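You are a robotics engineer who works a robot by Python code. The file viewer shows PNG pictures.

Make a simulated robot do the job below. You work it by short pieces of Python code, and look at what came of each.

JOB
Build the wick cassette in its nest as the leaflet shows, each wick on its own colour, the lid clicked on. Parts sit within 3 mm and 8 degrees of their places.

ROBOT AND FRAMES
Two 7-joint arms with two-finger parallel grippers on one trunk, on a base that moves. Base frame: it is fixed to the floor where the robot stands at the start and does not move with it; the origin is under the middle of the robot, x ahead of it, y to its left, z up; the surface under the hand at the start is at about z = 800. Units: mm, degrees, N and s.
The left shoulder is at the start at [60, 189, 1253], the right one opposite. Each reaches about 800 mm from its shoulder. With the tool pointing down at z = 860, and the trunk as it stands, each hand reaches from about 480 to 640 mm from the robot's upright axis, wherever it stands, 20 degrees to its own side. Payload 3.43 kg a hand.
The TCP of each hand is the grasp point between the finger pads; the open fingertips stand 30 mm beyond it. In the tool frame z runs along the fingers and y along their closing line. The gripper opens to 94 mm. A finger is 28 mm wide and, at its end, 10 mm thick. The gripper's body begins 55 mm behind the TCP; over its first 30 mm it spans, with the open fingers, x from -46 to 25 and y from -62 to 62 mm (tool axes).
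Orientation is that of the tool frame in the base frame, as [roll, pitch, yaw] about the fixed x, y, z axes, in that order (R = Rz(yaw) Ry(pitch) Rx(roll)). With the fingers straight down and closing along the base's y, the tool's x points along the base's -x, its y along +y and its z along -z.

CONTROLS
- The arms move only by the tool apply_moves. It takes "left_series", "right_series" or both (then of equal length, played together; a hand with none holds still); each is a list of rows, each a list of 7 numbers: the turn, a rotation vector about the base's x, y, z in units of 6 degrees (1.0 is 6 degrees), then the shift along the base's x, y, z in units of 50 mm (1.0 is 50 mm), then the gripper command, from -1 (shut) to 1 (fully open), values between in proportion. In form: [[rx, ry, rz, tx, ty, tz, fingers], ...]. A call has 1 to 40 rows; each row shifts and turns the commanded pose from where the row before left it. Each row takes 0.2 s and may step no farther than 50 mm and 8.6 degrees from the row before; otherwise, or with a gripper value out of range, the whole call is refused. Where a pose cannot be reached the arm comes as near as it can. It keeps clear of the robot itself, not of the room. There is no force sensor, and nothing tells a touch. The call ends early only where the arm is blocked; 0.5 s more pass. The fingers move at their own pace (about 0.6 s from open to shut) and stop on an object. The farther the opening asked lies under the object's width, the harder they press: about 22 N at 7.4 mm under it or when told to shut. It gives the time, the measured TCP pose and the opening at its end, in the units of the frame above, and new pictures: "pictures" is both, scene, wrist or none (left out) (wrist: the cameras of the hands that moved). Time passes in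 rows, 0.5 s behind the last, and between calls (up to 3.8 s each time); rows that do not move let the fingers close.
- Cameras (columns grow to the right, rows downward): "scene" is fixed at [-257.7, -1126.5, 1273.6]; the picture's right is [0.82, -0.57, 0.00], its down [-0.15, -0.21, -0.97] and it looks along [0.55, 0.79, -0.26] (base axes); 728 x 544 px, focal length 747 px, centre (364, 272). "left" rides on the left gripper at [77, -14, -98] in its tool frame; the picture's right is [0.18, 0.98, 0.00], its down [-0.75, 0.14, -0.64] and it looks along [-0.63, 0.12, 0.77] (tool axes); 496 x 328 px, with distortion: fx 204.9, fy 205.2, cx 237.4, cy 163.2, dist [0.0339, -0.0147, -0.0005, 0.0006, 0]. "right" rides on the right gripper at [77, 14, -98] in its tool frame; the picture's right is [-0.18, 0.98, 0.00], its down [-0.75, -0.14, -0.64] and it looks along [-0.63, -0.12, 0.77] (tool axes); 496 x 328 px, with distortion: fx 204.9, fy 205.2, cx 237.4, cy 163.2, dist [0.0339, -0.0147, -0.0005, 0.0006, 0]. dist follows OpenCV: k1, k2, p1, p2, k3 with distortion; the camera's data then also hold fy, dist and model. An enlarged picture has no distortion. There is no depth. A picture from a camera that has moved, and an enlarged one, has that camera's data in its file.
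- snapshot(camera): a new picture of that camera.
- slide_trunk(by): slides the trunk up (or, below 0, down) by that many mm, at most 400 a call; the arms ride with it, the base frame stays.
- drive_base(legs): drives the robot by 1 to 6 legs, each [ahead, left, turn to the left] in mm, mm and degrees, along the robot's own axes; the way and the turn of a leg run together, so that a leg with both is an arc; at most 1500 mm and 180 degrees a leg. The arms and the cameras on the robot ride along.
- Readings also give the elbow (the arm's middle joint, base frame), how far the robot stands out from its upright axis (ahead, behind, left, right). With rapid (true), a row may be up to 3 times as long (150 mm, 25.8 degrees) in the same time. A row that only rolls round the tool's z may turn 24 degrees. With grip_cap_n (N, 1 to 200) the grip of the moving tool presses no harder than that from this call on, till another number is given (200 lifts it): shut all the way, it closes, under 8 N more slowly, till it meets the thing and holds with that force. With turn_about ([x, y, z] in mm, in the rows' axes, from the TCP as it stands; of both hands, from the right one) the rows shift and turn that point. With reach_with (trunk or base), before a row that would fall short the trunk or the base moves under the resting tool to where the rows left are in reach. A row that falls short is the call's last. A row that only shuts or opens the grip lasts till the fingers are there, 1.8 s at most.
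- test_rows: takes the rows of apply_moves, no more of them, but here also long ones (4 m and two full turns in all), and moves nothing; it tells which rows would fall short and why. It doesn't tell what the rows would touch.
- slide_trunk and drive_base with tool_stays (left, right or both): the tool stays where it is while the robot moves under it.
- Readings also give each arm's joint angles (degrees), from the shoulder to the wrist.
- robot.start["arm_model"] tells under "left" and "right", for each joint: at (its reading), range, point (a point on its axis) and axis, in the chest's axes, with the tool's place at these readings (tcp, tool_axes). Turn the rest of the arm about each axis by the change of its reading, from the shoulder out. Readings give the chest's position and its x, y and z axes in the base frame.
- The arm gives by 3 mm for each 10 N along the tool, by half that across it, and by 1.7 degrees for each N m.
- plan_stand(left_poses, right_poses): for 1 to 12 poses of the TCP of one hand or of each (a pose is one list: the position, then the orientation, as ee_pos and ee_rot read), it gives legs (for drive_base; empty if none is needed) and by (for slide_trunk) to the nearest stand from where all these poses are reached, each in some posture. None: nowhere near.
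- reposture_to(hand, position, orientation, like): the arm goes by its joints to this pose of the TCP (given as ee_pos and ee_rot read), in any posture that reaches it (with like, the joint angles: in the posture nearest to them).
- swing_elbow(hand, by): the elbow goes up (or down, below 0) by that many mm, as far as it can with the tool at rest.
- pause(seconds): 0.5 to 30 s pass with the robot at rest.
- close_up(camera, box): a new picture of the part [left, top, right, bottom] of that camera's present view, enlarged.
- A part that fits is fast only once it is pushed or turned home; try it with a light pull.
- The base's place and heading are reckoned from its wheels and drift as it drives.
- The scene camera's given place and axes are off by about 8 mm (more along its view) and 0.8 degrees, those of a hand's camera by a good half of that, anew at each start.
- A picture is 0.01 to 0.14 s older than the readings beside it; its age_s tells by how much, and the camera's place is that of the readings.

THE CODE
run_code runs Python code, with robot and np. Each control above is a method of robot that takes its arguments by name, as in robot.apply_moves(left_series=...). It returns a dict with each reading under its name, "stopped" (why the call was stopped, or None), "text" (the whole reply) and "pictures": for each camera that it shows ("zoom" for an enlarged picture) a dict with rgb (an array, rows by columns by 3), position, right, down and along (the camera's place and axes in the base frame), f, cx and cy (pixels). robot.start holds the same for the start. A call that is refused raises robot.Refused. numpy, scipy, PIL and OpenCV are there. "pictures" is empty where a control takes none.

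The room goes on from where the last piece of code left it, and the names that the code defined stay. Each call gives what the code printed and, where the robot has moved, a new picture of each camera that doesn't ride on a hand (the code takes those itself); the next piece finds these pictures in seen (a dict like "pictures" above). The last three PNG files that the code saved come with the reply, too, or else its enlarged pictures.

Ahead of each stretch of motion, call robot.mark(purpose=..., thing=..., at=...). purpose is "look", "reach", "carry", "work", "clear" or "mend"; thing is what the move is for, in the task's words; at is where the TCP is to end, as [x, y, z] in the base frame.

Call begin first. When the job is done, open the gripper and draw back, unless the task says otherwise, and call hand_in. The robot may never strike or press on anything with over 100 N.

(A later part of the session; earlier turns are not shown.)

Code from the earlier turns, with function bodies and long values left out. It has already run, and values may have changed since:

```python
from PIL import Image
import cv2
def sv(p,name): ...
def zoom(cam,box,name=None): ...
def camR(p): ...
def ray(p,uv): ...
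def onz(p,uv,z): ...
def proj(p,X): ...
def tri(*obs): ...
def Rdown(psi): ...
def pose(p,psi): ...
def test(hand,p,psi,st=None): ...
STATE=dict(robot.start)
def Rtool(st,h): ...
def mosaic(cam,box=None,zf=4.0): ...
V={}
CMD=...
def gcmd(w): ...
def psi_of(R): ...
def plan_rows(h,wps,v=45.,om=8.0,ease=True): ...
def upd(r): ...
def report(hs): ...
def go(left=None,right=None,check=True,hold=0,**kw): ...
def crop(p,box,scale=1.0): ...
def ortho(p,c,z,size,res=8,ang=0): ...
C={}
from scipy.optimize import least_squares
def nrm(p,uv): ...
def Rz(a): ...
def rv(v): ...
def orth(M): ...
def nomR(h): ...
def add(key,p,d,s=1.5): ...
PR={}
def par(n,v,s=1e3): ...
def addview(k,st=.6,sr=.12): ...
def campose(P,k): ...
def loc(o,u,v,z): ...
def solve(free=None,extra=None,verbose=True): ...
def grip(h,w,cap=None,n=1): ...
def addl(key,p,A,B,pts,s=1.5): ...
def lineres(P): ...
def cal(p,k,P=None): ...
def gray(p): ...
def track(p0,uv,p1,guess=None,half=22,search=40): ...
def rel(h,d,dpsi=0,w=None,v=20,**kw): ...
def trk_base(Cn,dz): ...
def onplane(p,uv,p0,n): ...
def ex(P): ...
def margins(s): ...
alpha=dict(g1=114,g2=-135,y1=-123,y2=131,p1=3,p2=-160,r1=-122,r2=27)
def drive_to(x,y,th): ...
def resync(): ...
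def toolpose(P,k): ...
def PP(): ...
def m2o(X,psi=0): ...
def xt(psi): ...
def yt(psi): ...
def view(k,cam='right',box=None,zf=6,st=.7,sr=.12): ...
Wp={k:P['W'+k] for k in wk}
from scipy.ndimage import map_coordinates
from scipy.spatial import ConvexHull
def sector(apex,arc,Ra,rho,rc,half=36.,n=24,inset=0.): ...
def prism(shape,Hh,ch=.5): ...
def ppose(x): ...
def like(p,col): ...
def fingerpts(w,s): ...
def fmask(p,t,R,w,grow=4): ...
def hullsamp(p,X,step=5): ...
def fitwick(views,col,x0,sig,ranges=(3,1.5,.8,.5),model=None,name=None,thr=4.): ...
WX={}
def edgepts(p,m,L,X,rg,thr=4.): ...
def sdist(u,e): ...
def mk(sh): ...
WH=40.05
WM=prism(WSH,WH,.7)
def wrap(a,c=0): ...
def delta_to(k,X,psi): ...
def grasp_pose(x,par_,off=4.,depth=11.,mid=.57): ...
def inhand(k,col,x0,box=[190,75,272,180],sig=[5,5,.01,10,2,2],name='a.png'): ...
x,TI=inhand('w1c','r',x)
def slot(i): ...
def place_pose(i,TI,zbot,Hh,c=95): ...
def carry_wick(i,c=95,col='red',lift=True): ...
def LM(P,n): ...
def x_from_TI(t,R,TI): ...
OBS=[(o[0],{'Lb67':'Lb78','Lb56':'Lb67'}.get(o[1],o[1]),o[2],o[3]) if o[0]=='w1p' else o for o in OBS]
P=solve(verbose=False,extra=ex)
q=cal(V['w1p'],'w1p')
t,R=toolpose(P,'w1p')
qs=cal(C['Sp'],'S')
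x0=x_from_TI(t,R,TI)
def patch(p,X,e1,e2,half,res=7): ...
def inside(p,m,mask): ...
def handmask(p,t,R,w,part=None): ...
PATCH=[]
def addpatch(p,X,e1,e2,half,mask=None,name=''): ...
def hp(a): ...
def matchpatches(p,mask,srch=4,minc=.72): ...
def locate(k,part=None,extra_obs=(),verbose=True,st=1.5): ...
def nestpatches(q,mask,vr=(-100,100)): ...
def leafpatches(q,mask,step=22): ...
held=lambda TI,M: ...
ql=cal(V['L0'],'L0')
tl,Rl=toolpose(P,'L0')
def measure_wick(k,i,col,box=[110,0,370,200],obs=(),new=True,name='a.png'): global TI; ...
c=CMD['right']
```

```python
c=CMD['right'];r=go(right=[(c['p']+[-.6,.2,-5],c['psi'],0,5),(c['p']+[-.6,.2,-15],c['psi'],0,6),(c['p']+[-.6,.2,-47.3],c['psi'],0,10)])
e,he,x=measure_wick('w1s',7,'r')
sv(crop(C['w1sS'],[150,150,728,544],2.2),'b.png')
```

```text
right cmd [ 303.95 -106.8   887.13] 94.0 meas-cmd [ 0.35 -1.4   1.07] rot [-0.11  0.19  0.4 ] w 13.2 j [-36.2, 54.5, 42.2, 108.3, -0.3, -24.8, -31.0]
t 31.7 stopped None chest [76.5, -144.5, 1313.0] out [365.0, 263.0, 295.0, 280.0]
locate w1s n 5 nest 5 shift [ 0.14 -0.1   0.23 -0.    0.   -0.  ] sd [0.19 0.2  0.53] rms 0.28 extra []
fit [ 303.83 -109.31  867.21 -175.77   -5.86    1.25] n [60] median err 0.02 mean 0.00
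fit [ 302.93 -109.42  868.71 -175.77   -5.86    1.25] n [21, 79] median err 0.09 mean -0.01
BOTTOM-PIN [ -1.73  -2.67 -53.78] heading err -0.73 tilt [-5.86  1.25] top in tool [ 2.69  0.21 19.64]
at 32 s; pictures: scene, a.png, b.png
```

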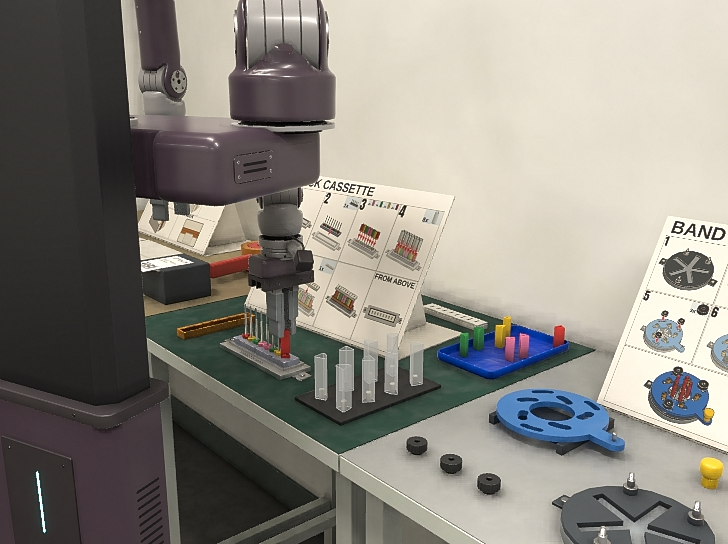

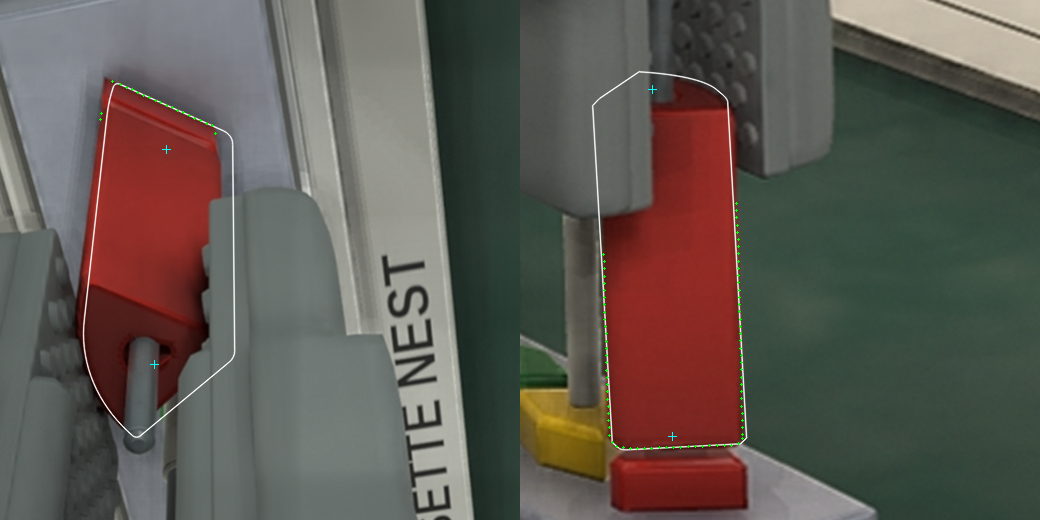

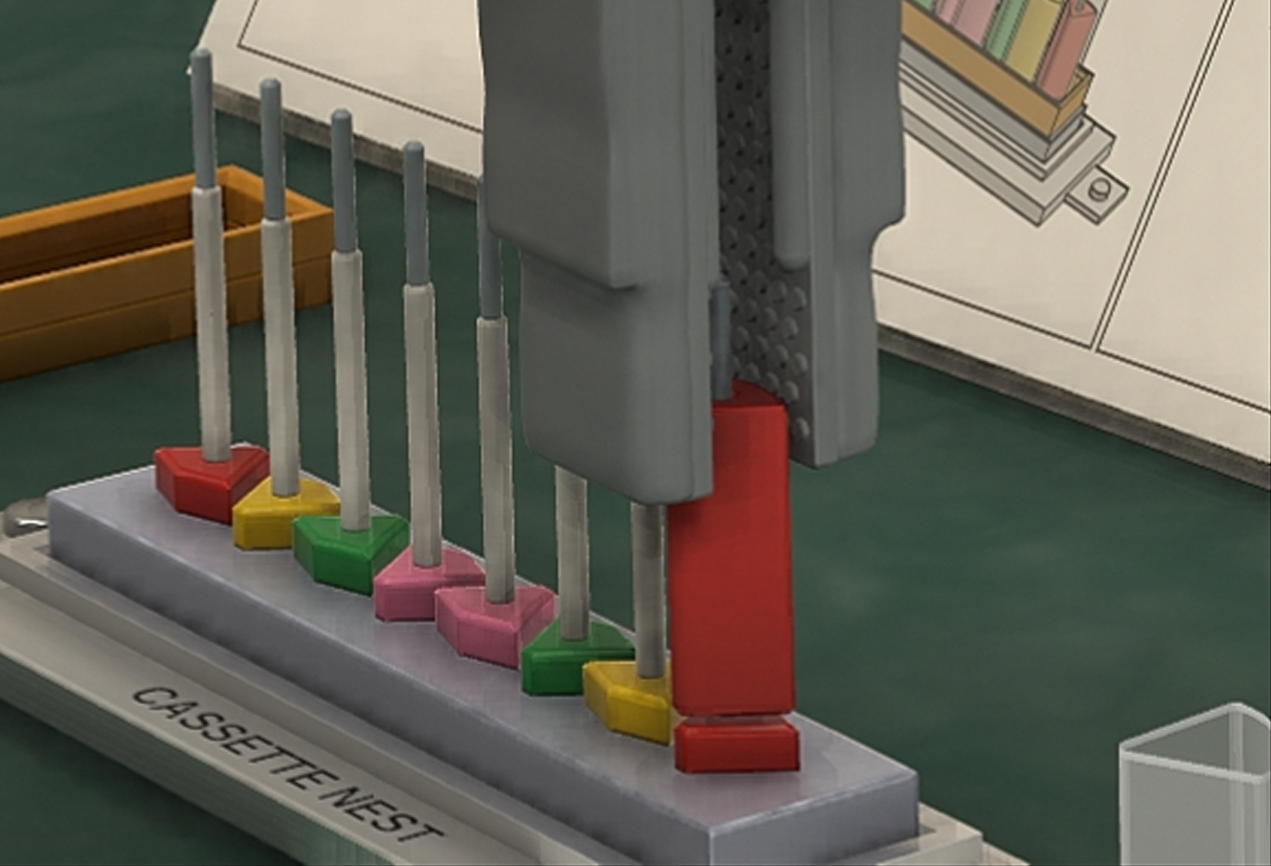

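```python
for k in ('y2','g1','g2','p1','p2'):
    WX[k]=np.array([*Wp[k],844.85,alpha[k],0,0])
def release(dz=0,w=22,thing='wick'):
    c=CMD['right'];rows=([[0,0,0,0,0,dz/50,-1]] if dz else [])+[[0,0,0,0,0,0,gcmd(w)]]
    robot.mark(purpose='clear',thing=thing,at=list(map(float,c['p']+[0,0,dz])))
    r=robot.apply_moves(right_series=rows);upd(r);c['p']=c['p']+[0,0,dz];c['w']=float(w);report(['right'])
def goto_wick(k,par_,off,w=24,name=''):
    X,ps=grasp_pose(WX[k],par_,off);X[2]=893;X,ps=m2o(X,wrap(ps,70));p0=CMD['right']['p'].copy();a0=CMD['right']['psi'];f=lambda s:a0+(ps-a0)*s;w0=CMD['right']['w']
    robot.mark(purpose='reach',thing=name+' wick',at=list(map(float,X-[0,0,28])))
    wp=[(p0+[0,0,36],a0,w0,25),(np.r_[p0[:2]+[30,-25],940],f(.05),w),((465,-255,945),f(.55),w)]
    if X[0]>640: wp+=[((X[0]-70,min(X[1],-255),935),f(.9),w)]
    wp+=[(X+[-8,0,18],ps,w),(X,ps,w,20)]
    return go(right=wp)
def hover_wick(k,key,name='a.png'):
    q=view(key,box=[190,70,272,170],zf=6);t,R=toolpose(PP(),key);m=fmask(q,t,R,V[key]['w'])
    x,_=fitwick([(q,m)],k[0],WX[k],[5,5,.01,20,.01,.01],model=WM,ranges=(4,3,1.5,.8,.5),name=name);print('in tool',R.T@(x[:3]-t));WX[k]=x;return x
release(-1.0,22,'red wick on its pin')
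r=goto_wick('y2',1,-2,name='yellow')
x=hover_wick('y2','w2h')
S=mosaic('scene',[205,275,326,365],6);sv(crop(S,[150,150,728,544],2.2),'b.png')
```

```text
right cmd [ 303.95 -106.8   886.13] 94.0 meas-cmd [ 1.35 -1.4   0.47] rot [-0.01  0.2   0.  ] w 22.3 j [-36.3, 54.7, 42.1, 108.1, -0.2, -24.8, -30.7]
t 32.4 stopped None chest [76.5, -144.4, 1313.0] out [365.0, 263.0, 295.0, 280.0]
right cmd [ 697.44 -228.79  892.99] 40.84 meas-cmd [ 1.36 -0.71 -0.79] rot [ 0.08  0.07 -0.04] w 24.4 j [19.9, 79.0, 10.1, 59.3, 0.2, 31.6, -34.3]
t 36.3 stopped None chest [77.6, -144.9, 1314.2] out [571.0, 263.0, 294.0, 408.0]
fit [ 699.65 -223.57  844.85  138.     -0.     -0.  ] n [127] median err 0.05 mean -0.01
in tool [-3.06  0.23 47.95]
at 36 s; pictures: scene, a.png, b.png
```

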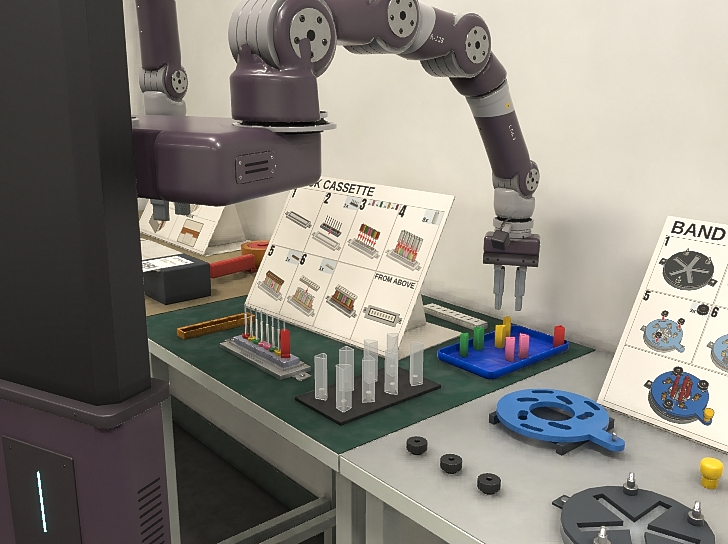

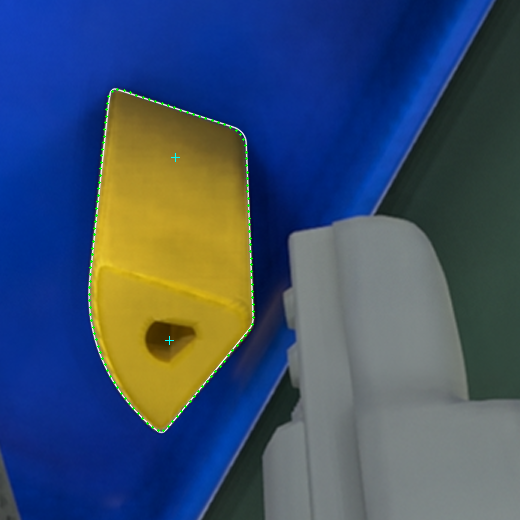

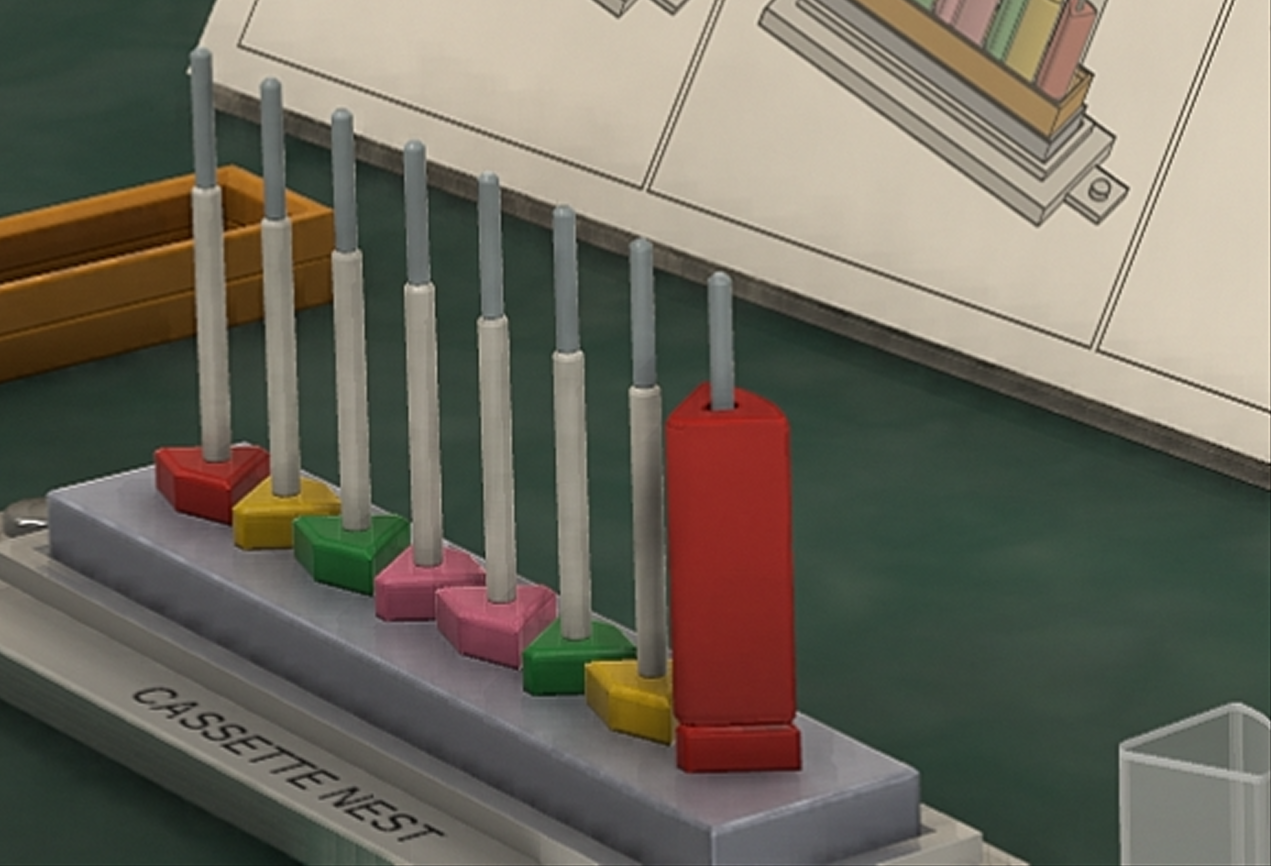

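```python
def lower_wick(k,key,par_,off,w=22,name='',wmid=None):
    X,ps=grasp_pose(WX[k],par_,off);d,dp=delta_to(key+'h',X,ps);c=CMD['right']
    robot.mark(purpose='reach',thing=name+' wick',at=list(map(float,c['p']+d)))
    go(right=[(c['p']+[d[0],d[1],-11],c['psi']+dp,w,14),(c['p']+d,c['psi']+dp,w,12)])
    return check_wick(k,key+'g',par_)
def check_wick(k,key,par_):
    q=view(key,box=[190,75,272,180],zf=6);t,R=toolpose(PP(),key)
    x,_=fitwick([(q,fmask(q,t,R,STATE['right_gripper_width']))],k[0],WX[k],[5,5,.01,10,.01,.01],model=WM,name='a.png')
    e=R.T@(x[:3]+.57*Rz(x[3])[:,0]-t);print('MID IN TOOL',e,'yaw %.2f'%wrap(x[3]-90*par_-psi_of(R)));WX[k]=x;return e
def close_wick(k,key):
    global TI
    grip('right',0,cap=10);x,TI=inhand(key+'c',k[0],WX[k],name='b.png')
e=lower_wick('y2','w2',1,-2,name='yellow')
if abs(e[1])<1.1: close_wick('y2','w2')
```

```text
right cmd [ 697.78 -227.65  864.04] 47.87 meas-cmd [ 0.12 -0.95  0.16] rot [ 0.05  0.36 -0.17] w 21.5 j [20.0, 85.5, 8.7, 53.5, 0.2, 32.5, -41.0]
t 37.5 stopped None chest [77.7, -144.9, 1314.2] out [572.0, 263.0, 294.0, 409.0]
fit [ 697.52 -224.32  844.85  138.31   -0.     -0.  ] n [95] median err 0.05 mean 0.02
MID IN TOOL [-2.    0.8  19.14] yaw 0.44
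right cmd [ 697.78 -227.65  864.04] 47.87 meas-cmd [ 0.12 -1.35  0.26] rot [-0.15  0.13 -0.07] w 13.5 j [19.9, 85.3, 8.8, 53.7, -0.2, 32.2, -40.7]
t 38.5 stopped None chest [77.7, -144.9, 1314.2] out [572.0, 263.0, 294.0, 409.0]
fit [ 699.12 -224.72  844.85  138.13   -0.78   -0.15] n [50] median err 0.02 mean -0.01
top in tool [-3.06 -0.74 19.37] bottom [-2.86 -1.18 59.41] heading-psi 90.16288746946071
at 39 s; pictures: scene, a.png, b.png
```

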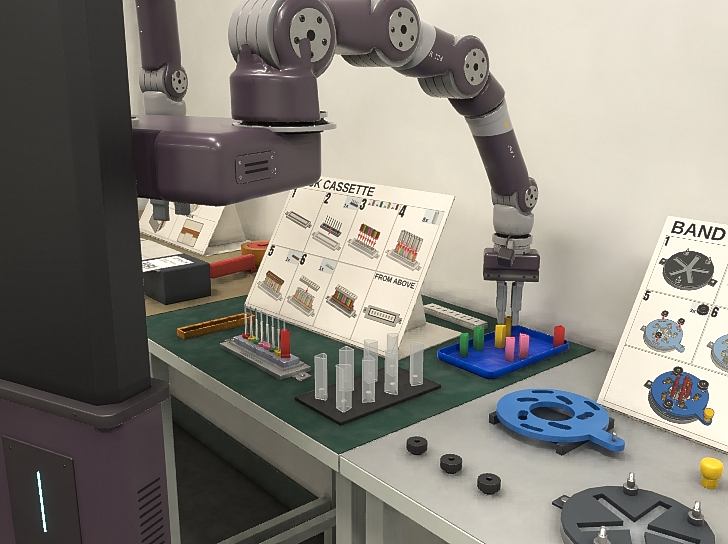

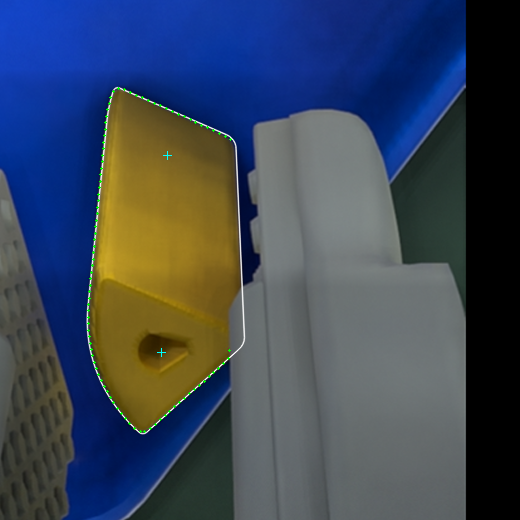

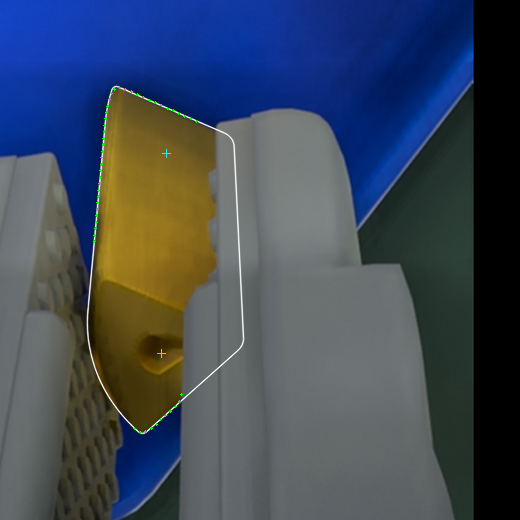

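```python
for k_ in ('L1','L4'):
    ql=cal(V[k_],k_);tl,Rl=toolpose(P,k_);n0=len(PATCH);have={a[5] for a in PATCH}
    part=None if k_=='L1' else np.array([LM(P,'h:b%s%s%s'%(a,b,c_)) for a in 'TB' for b in '+-' for c_ in '+-'])
    nestpatches(ql,handmask(ql,tl,Rl,V[k_]['w'],part));PATCH[n0:]=[a for a in PATCH[n0:] if a[5] not in have];print(k_,[a[5] for a in PATCH[n0:]])
BREF=dict(p=C['S8'],B=PR['B'][0].copy())
def trackbase(S,names=('bT+-','bT++','bT--','pin0','pin1','pin2','pin3','pin4','pin5','pin6','pin7'),minc=.85):
    P=PP();P0=dict(P);P0['B']=BREF['B'];q0=cal(BREF['p'],'S');S=crop(S,[0,0,S['rgb'].shape[1],S['rgb'].shape[0]],q0['f']/S['f']);q1=cal(S,'S');O=[]
    for n in names:
        u0=proj(q0,LM(P0,'B:'+n))+([0,14] if n[0]=='p' else [0,0]);X0=onplane(q0,u0,LM(P0,'B:'+n),np.array([.45,.89,0]));g=proj(q1,X0+LM(P,'B:'+n)-LM(P0,'B:'+n))
        if not(30<g[0]<S['rgb'].shape[1]-30 and 30<g[1]<S['rgb'].shape[0]-30): continue
        u,c=track(q0,u0,q1,g,half=18,search=10)
        if c>minc: O.append((n,X0-LM(P0,'B:'+n),u))
    def res(y):
        Q=dict(P);Q['B']=np.array([y[0],y[1],P['B'][2],y[2]]);return np.r_[np.concatenate([proj(q1,LM(Q,'B:'+n)+d)-u for n,d,u in O])/.5,(y-P['B'][[0,1,3]])/[1,1,.5]]
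    s=least_squares(res,P['B'][[0,1,3]],loss='cauchy');PR['B'][0]=np.array([s.x[0],s.x[1],P['B'][2],s.x[2]])
    print('base shift',PR['B'][0]-BREF['B'],'n',len(O),'med px %.2f'%(np.median(np.abs(s.fun[:-3]))*.5))
def pinmodel(L=9): 
    a=np.linspace(0,2*np.pi,24,endpoint=False);return np.vstack([np.c_[r_*np.cos(a),r_*np.sin(a),np.full(24,z)] for r_,z in[(.65,.4),(1.1,.05),(1.4,-.6),(1.4,-L)]])
def cgrad_edges(p,X,rg,mask=None,keep=None):
    sc=p['f']/np.linalg.norm(X.mean(0)-p['position']);a,b,f,n,u=hullsamp(p,X,2);c=u[a]*(1-f[:,None])+u[b]*f[:,None]
    ok=np.ones(len(a),bool) if keep is None else keep[a]|keep[b]
    if mask is not None: ok&=map_coordinates(mask,[c[:,1],c[:,0]],order=0,mode='constant',cval=1)==0
    return c[ok],n[ok],sc
def findpins(q,mask,idx=range(8),rg=1.3):
    im=cv2.GaussianBlur(q['rgb'].astype(np.float32),(0,0),.9);gx=cv2.Sobel(im,-1,1,0)/8;gy=cv2.Sobel(im,-1,0,1)/8;out={}
    for i in idx:
        X=slot(i)[0];M=pinmodel()
        if (X-q['position'])@q['along']<20: continue
        c,n,sc=cgrad_edges(q,X+M,rg,mask,M[:,2]>-5);u0=proj(q,X)
        if len(c)<20 or not(20<u0[1]<im.shape[0]-20) or mask[int(u0[1]),int(u0[0])]: continue
        s=np.arange(-rg*sc,rg*sc+.1,.5);D=np.stack(np.meshgrid(s,s),-1).reshape(-1,2);pp=c[None]+D[:,None]
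        g=np.sqrt(sum((map_coordinates(gx[...,ch],[pp[...,1],pp[...,0]],order=1)*n[:,0]+map_coordinates(gy[...,ch],[pp[...,1],pp[...,0]],order=1)*n[:,1])**2 for ch in range(3)))
        sco=np.sqrt(g).mean(1);d=D[sco.argmax()];out[i]=(u0+d,(onz(q,u0+d,X[2])-X)[:2],round(float(sco.max()),1))
    return out
def measure_wick(k,i,col,box=[110,0,370,200],new=True,name='a.png',pins=True):
    if new: view(k,box=box,zf=6);C[k+'S']=mosaic('scene',[205,275,326,365],6)
    trackbase(C[k+'S'])
    q=locate(k,held(TI,WM));t,R=toolpose(PP(),k);qs=cal(C[k+'S'],'S');w=V[k]['w']
    fp=findpins(q,handmask(q,t,R,w,t+held(TI,WM)@R.T)) if pins else {};print('pin residuals',{j:(a[1],a[2]) for j,a in fp.items()})
    x,_=fitwick([(q,fmask(q,t,R,w,2))],col,x_from_TI(t,R,TI),[3,3,.01,5,1,1],model=WM)
    x,ims=fitwick([(q,fmask(q,t,R,w,2)),(qs,fmask(qs,t,R,w,5))],col,x,[2,2,2,.01,.01,.01],model=WM,ranges=(1.5,.8,.5))
    u=proj(q,slot(i)[0]);c=crop(q,[u[0]-260,u[1]-470,u[0]+260,u[1]+50]);im=c['rgb'].copy()
    for j in range(8): cv2.drawMarker(im,tuple(int(round(a)) for a in proj(c,slot(j)[0])),(255,0,255),0,9)
    Image.fromarray(np.hstack(ims+[im])).save(name)
    tw,Rw=ppose(x);b=tw-WH*Rw[:,2];e=b-slot(i)[0];he=wrap(x[3]-slot(i)[1])
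    print('BOTTOM-PIN',e,'heading err %.2f'%he,'tilt',x[4:],'top in tool',R.T@(tw-t));return e,he,x
def carry_wick(i,c=95,col='red',bias=(0,0,0)):
    X,ps=m2o(*place_pose(i,TI,slot(i)[0][2]+4,WH,c));X=X+bias;p0=CMD['right']['p'].copy();a0=CMD['right']['psi'];f=lambda s:a0+(ps-a0)*s
    robot.mark(purpose='carry',thing=col+' wick onto its pin',at=list(map(float,X-[0,0,60])))
    y1=min(p0[1],-262)
    wp=[(p0+[0,0,25],a0,0,25),(p0+[0,0,52],a0,0),((p0[0]-45,y1,950),f(.15),0),((465,-255,958),f(.45),0),(X+[30,-30,14],f(.93),0),(X+[0,0,10],ps,0,25),(X,ps,0,8)]
    return go(right=wp)
r=carry_wick(6,-85,'yellow')
e,he,x=measure_wick('w2p',6,'y')
sv(crop(V['w2p'],[0,0,1566,1190],.7),'b.png')
```

```text
L1 ['pT-+', 'pT++', 'rT-+', 'rT++', 'sc+']
L4 ['text18', 'text27', 'text36']
right cmd [305.05 -92.63 946.06] -85.36 meas-cmd [ 0.85 -3.27 -2.06] rot [ 0.02 -0.2   0.06] w 13.4 j [-37.8, 37.2, 48.0, 111.8, 0.9, -17.1, 149.0]
t 43.9 stopped None chest [76.2, -144.3, 1313.6] out [337.0, 263.0, 295.0, 280.0]
base shift [-0.05  0.52  0.    0.17] n 8 med px 0.33
locate w2p n 3 nest 3 shift [-0.15 -0.23 -2.92  0.01 -0.    0.05] sd [0.38 0.39 1.23] rms 0.55 extra []
pin residuals {2: (array([ 0.73, -0.33]), 3.5), 3: (array([0.69, 0.25]), 2.9), 4: (array([0.38, 0.14]), 3.5), 5: (array([0.33, 0.85]), 3.0)}
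fit [303.81 -97.4  922.55   4.67   0.16   0.33] n [50] median err 0.01 mean -0.00
fit [303.73 -96.21 924.71   4.67   0.16   0.33] n [49, 47] median err 0.10 mean 0.10
BOTTOM-PIN [ 1.11 -2.79  2.  ] heading err -0.47 tilt [0.16 0.33] top in tool [-1.86 -0.59 17.2 ]
at 44 s; pictures: scene, a.png, b.png
```

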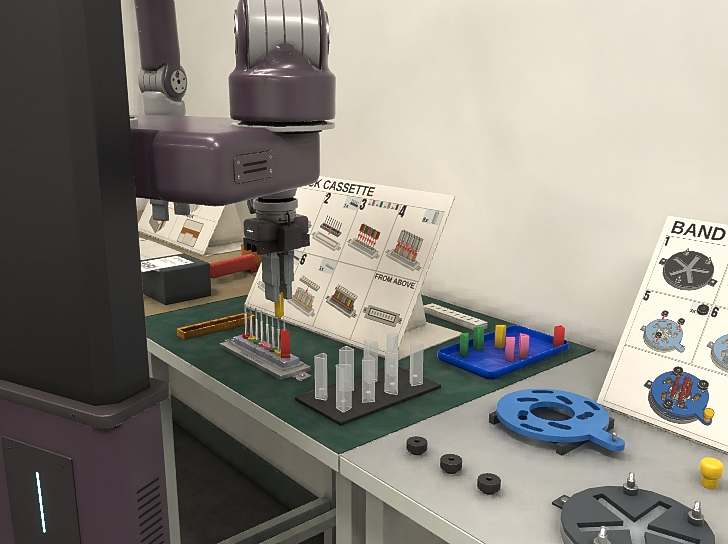

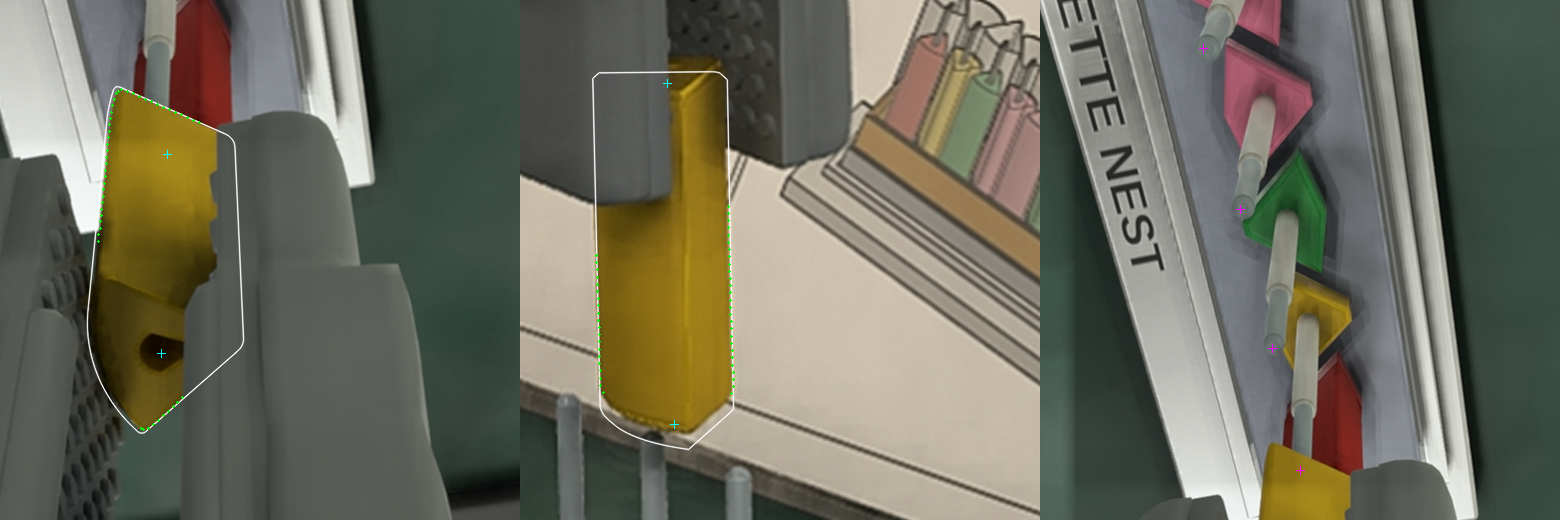

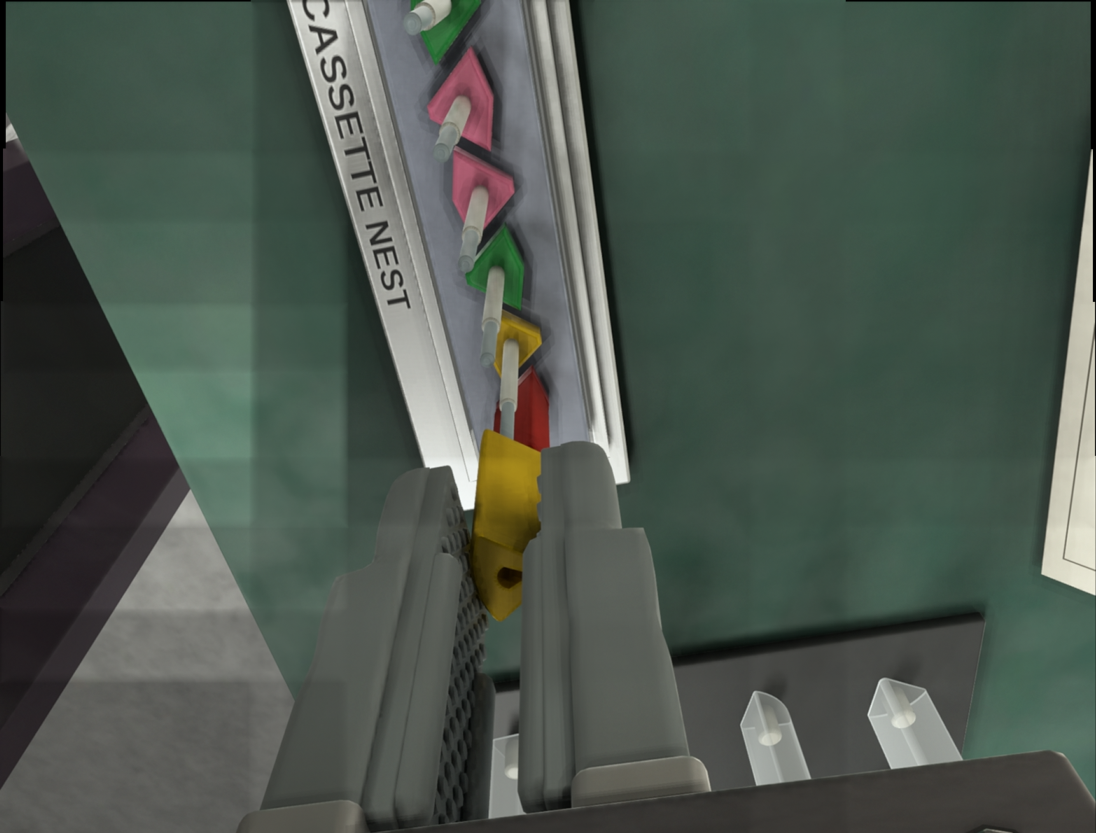

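```python
def locate2(k,part,idx=range(8),rg=1.3,man=None):
    q=locate(k,part,verbose=False,st=.8)
    for it in range(2):
        t,R=toolpose(PP(),k);fp=findpins(q,handmask(q,t,R,V[k]['w'],t+part@R.T),idx,rg if it==0 else .7)
        obs=[(slot(j)[0],nrm(q,a[0]),.5) for j,a in fp.items()]
        q=locate(k,part,obs,verbose=it==1,st=1.)
    t,R=toolpose(PP(),k);print('pins',{j:(onz(q,a[0],slot(j)[0][2])-slot(j)[0])[:2] for j,a in fp.items()});return q
def measure_wick(k,i,col,box=[110,0,370,200],new=True,name='a.png',idx=range(8)):
    if new: view(k,box=box,zf=6);C[k+'S']=mosaic('scene',[205,275,326,365],6)
    else: PR[k+'_t'][0][:]=0;PR[k+'_r'][0][:]=0
    trackbase(C[k+'S'])
    q=locate2(k,held(TI,WM),idx);t,R=toolpose(PP(),k);qs=cal(C[k+'S'],'S');w=V[k]['w']
    x,_=fitwick([(q,fmask(q,t,R,w,2))],col,x_from_TI(t,R,TI),[3,3,.01,5,1,1],model=WM)
    x,ims=fitwick([(q,fmask(q,t,R,w,2)),(qs,fmask(qs,t,R,w,5))],col,x,[3,3,3,.01,.01,.01],model=WM,ranges=(3,3,2,1.5,.8,.5))
    u=proj(q,slot(i)[0]);c=crop(q,[u[0]-260,u[1]-470,u[0]+260,u[1]+50]);im=c['rgb'].copy()
    for j in range(8): cv2.drawMarker(im,tuple(int(round(a)) for a in proj(c,slot(j)[0])),(255,0,255),0,9)
    cv2.drawMarker(ims[1],(0,0),(0,0,0),0,1)
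    Image.fromarray(np.hstack(ims+[im])).save(name)
    tw,Rw=ppose(x);b=tw-WH*Rw[:,2];e=b-slot(i)[0];he=wrap(x[3]-slot(i)[1])
    print('BOTTOM-PIN',e,'heading err %.2f'%he,'tilt',x[4:],'top in tool',R.T@(tw-t),'was',TI[0]);return e,he,x
e,he,x=measure_wick('w2p',6,'y',new=False)
```

```text
base shift [-0.05  0.53  0.    0.17] n 8 med px 0.31
locate w2p n 3 nest 3 shift [-0.82  0.22  0.51  0.05 -0.51  0.19] sd [0.18 0.15 0.42] rms 2.52 extra [-0.32 -0.6  -1.67  6.05  1.74 -5.24  0.02  1.27]
pins {2: array([ 0.01, -0.03]), 3: array([0.15, 0.29]), 4: array([-0.15, -0.29]), 5: array([0.01, 0.08])}
fit [303.32 -96.93 925.97   4.81   0.21  -0.17] n [50] median err 0.01 mean -0.00
fit [303.35 -96.5  926.76   4.81   0.21  -0.17] n [49, 76] median err 0.06 mean 0.05
BOTTOM-PIN [ 1.08 -3.06  4.05] heading err -0.33 tilt [ 0.21 -0.17] top in tool [-2.62 -0.54 18.58] was [-3.06 -0.74 19.37]
at 44 s; pictures: a.png
```

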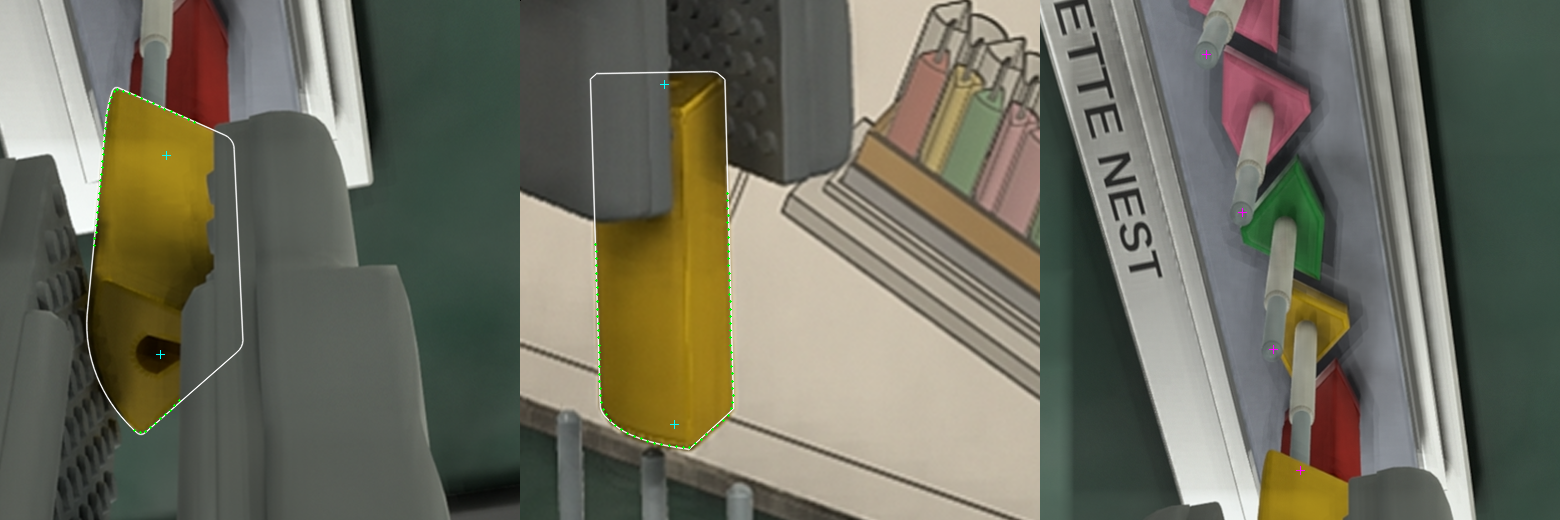

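```python
def nudge(e,he,zto=1.8,gain=.5):
    c=CMD['right'];d=-e[:2];n=np.linalg.norm(d);d=d*(1+gain/max(n,1.))
    return go(right=[(c['p']+[d[0],d[1],-(e[2]-zto)],c['psi']-(he if abs(he)>.7 else 0),0,3)],ease=False)
r=nudge(e,he,2.0,.7)
e,he,x=measure_wick('w2q',6,'y')
```

```text
right cmd [303.74 -88.91 944.01] -85.36 meas-cmd [ 2.26 -0.89 -0.41] rot [-0.08 -0.21  0.06] w 13.4 j [-38.7, 37.6, 47.6, 111.2, 1.1, -16.6, 149.7]
t 44.6 stopped None chest [76.2, -144.2, 1313.6] out [335.0, 263.0, 295.0, 280.0]
base shift [0.17 0.8  0.   0.08] n 3 med px 0.28
locate w2q n 4 nest 4 shift [-1.48 -1.4  -1.48 -0.05 -0.46  0.14] sd [0.22 0.12 0.31] rms 3.05 extra [-4.51 -0.6   0.77  6.14  4.78 -2.18 -7.29  0.56]
pins {2: array([ 0.23, -0.05]), 3: array([0.01, 0.31]), 4: array([-0.31, -0.1 ]), 5: array([ 0.48, -0.01])}
fit [302.01 -93.26 922.91   4.42  -0.03   0.01] n [50] median err 0.02 mean -0.00
fit [302.59 -92.63 924.95   4.42  -0.03   0.01] n [41, 71] median err 0.07 mean 0.02
BOTTOM-PIN [0.04 0.38 2.24] heading err -0.62 tilt [-0.03  0.01] top in tool [-2.48  0.1  17.33] was [-3.06 -0.74 19.37]
at 45 s; pictures: scene, a.png
```

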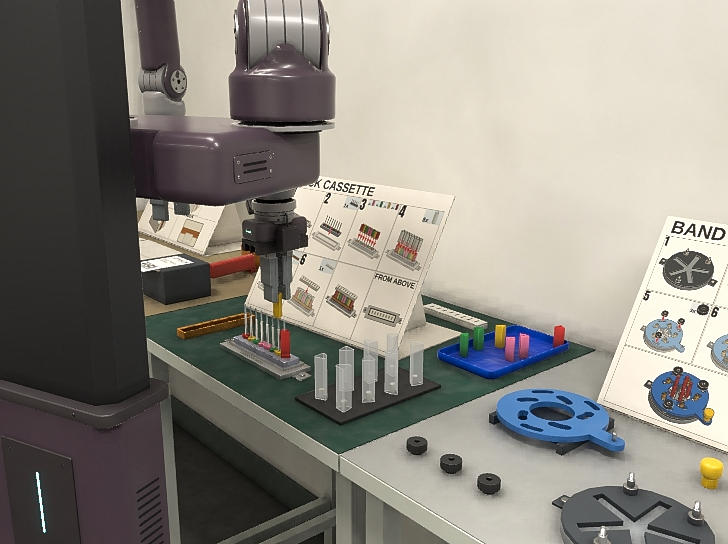

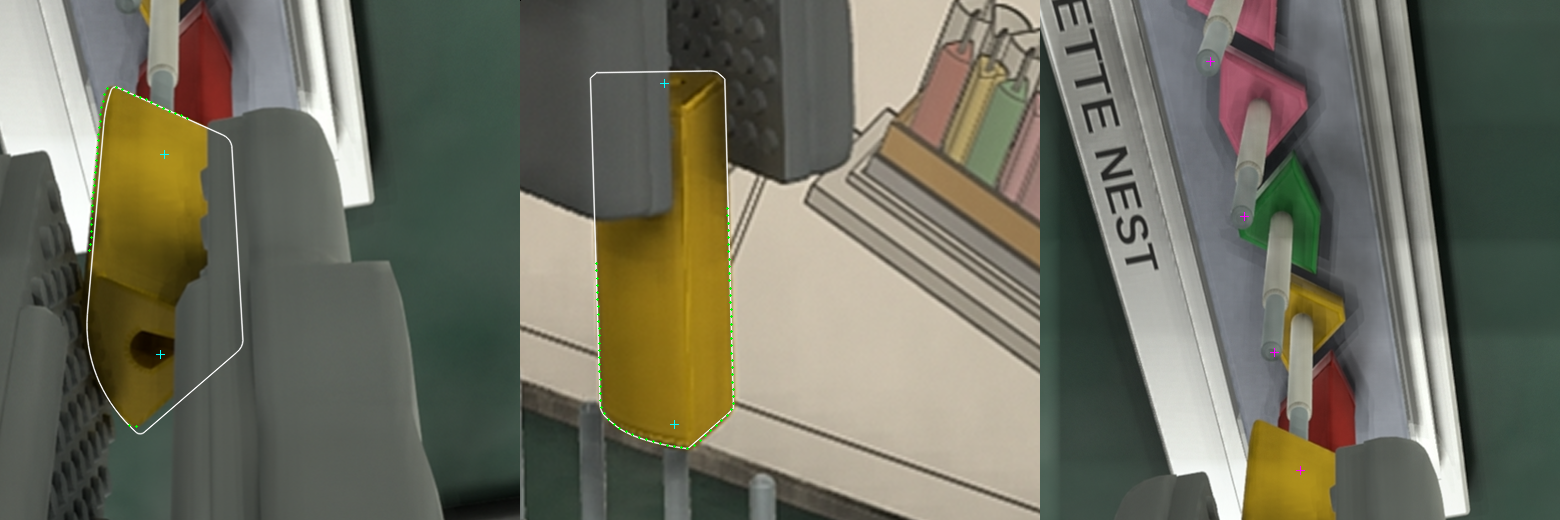

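```python
def showpins(k,idx,name='a.png'):
    q=cal(V[k],k);t,R=toolpose(PP(),k);fp=findpins(q,handmask(q,t,R,V[k]['w'],t+held(TI,WM)@R.T),idx);ims=[]
    for j in fp:
        u=proj(q,slot(j)[0]);c=crop(q,[u[0]-35,u[1]-45,u[0]+35,u[1]+25],5);im=c['rgb'].copy();d=(fp[j][0]-u)*5
        uu=proj(c,slot(j)[0]+pinmodel())+d;cv2.polylines(im,[(uu[ConvexHull(uu).vertices]*16).astype(np.int32)],True,(255,0,255),1,cv2.LINE_AA,4)
        cv2.drawMarker(im,tuple(int(round(a)) for a in proj(c,slot(j)[0])),(0,255,0),0,9);ims.append(im)
    return np.hstack(ims)
Image.fromarray(np.vstack([showpins('w2p',range(8)),showpins('w2q',range(8))])).save('a.png')
sv(crop(C['w2qS'],[150,150,728,544],2.2),'b.png')
```

```text
at 45 s; pictures: a.png, b.png
```

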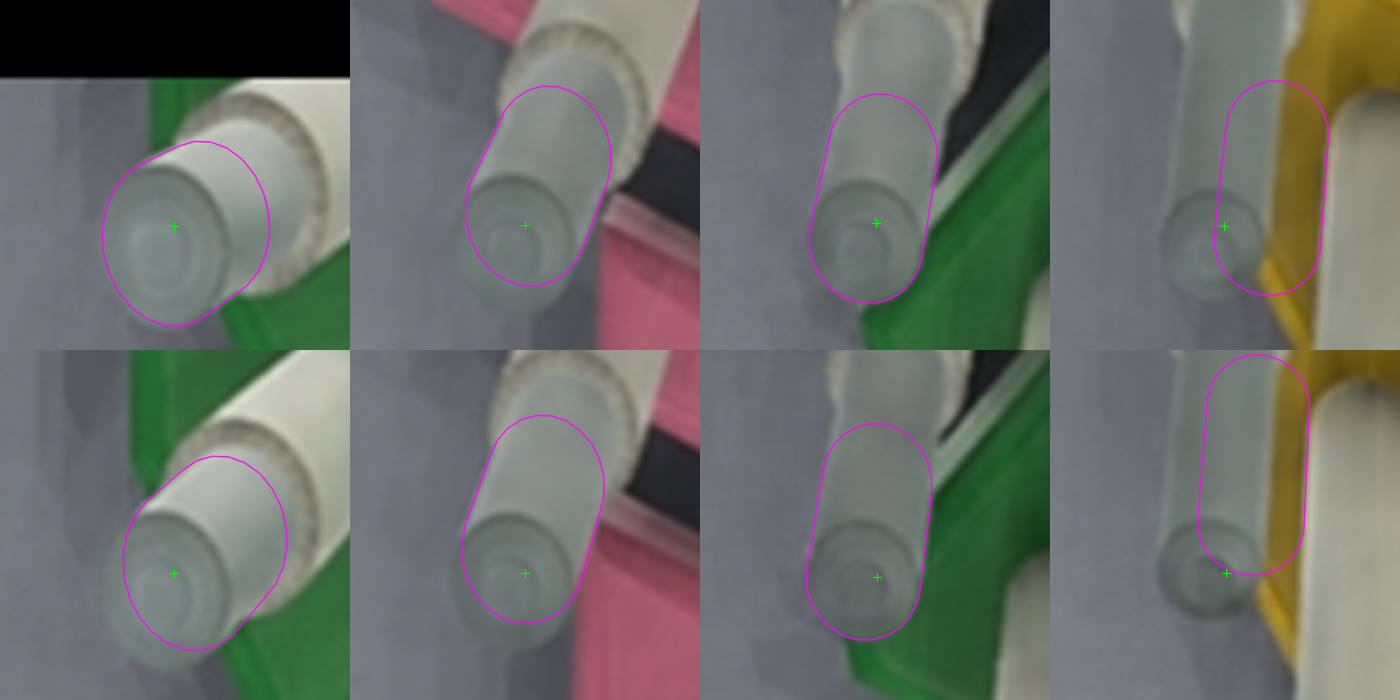

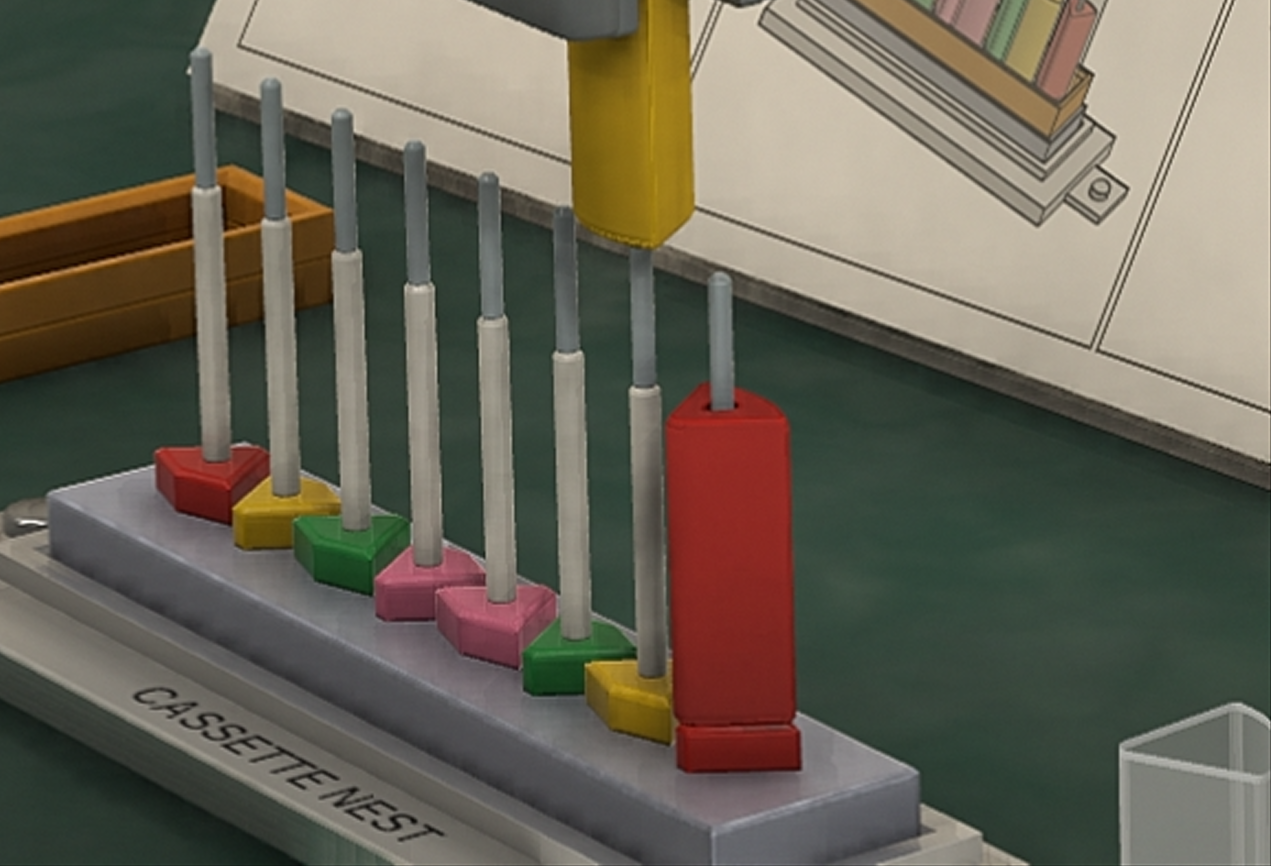

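```python
q=cal(V['L2'],'L2');P=PP();Pb=dict(P)
X0=LM(P,'pin0')-[0,0,57];o=ortho(q,X0[:2],X0[2],(26,26),res=28,ang=P['b'][2]+90)
X1=LM(P,'pin1')-[0,0,57];o1=ortho(q,X1[:2],X1[2],(26,26),res=28,ang=P['b'][2]-90)
Image.fromarray(np.hstack([o,o1])).save('a.png')
qs=cal(C['S8'],'S');P0=dict(P);P0['B']=BREF['B'];X=LM(P0,'B:pin7');n=np.array([.45,.89,0])
for uv in [(956,309),(959,445),(965,708)]: print(onplane(qs,uv,X,n)-X)
ux=Rz(P['n'][2])[:,0];uy=Rz(P['n'][2])[:,1]
Xc=X+3.7*ux-9.1*uy
for uv in [(1028,721),(1030,762)]: print('ped corner',onplane(qs,uv,Xc,n)-Xc)
print('base top',LM(P0,'B:bT++')[2]-X[2])
```

```text
[ 0.04 -0.02  0.78]
[ -0.02   0.01 -18.52]
[ -0.11   0.06 -56.31]
ped corner [  0.14  -0.07 -56.41]
ped corner [  0.27  -0.13 -62.34]
base top -62.42640909449449
at 45 s; pictures: a.png
```

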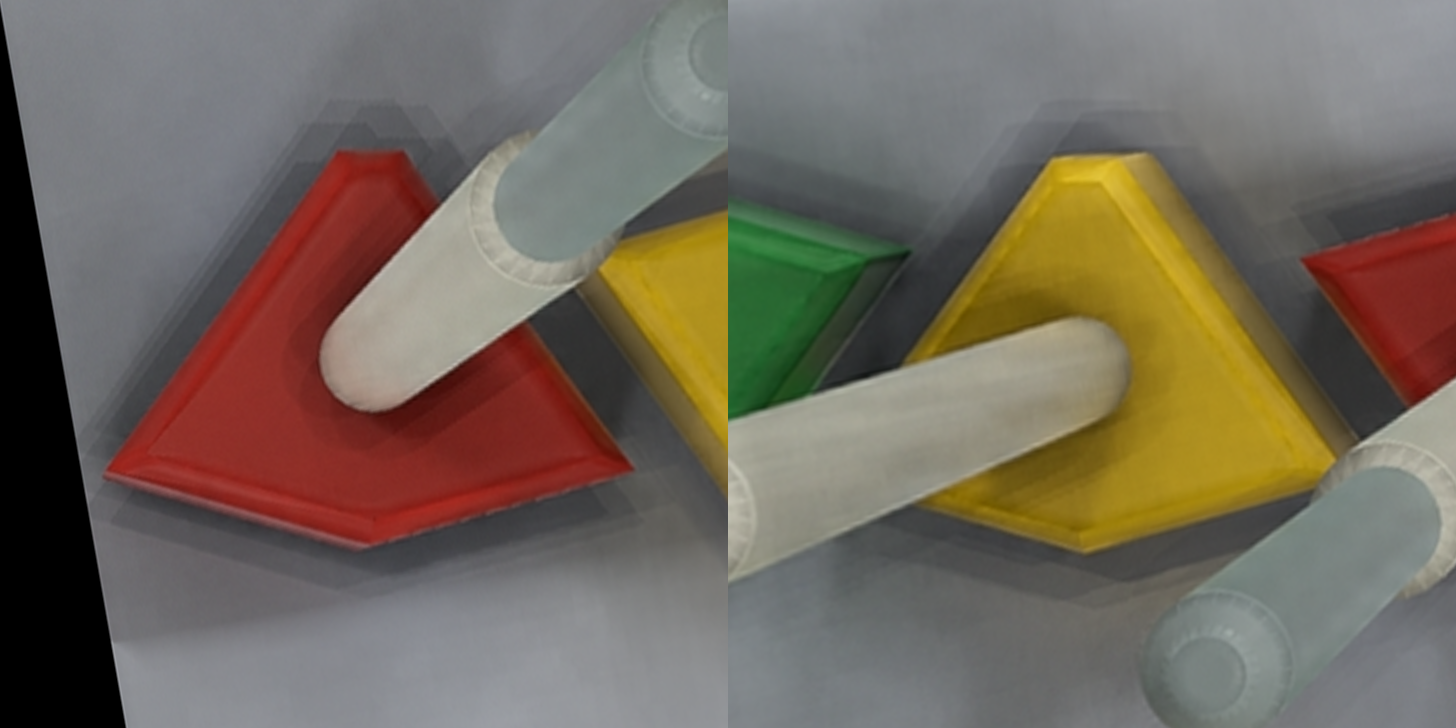

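```python
from matplotlib.path import Path as MPath
```

```text
Traceback (most recent call last):
  File "code52", line 2, in <module>
    from matplotlib.path import Path as MPath
ModuleNotFoundError: No module named 'matplotlib'
at 45 s; pictures: none, as the robot has not moved
```

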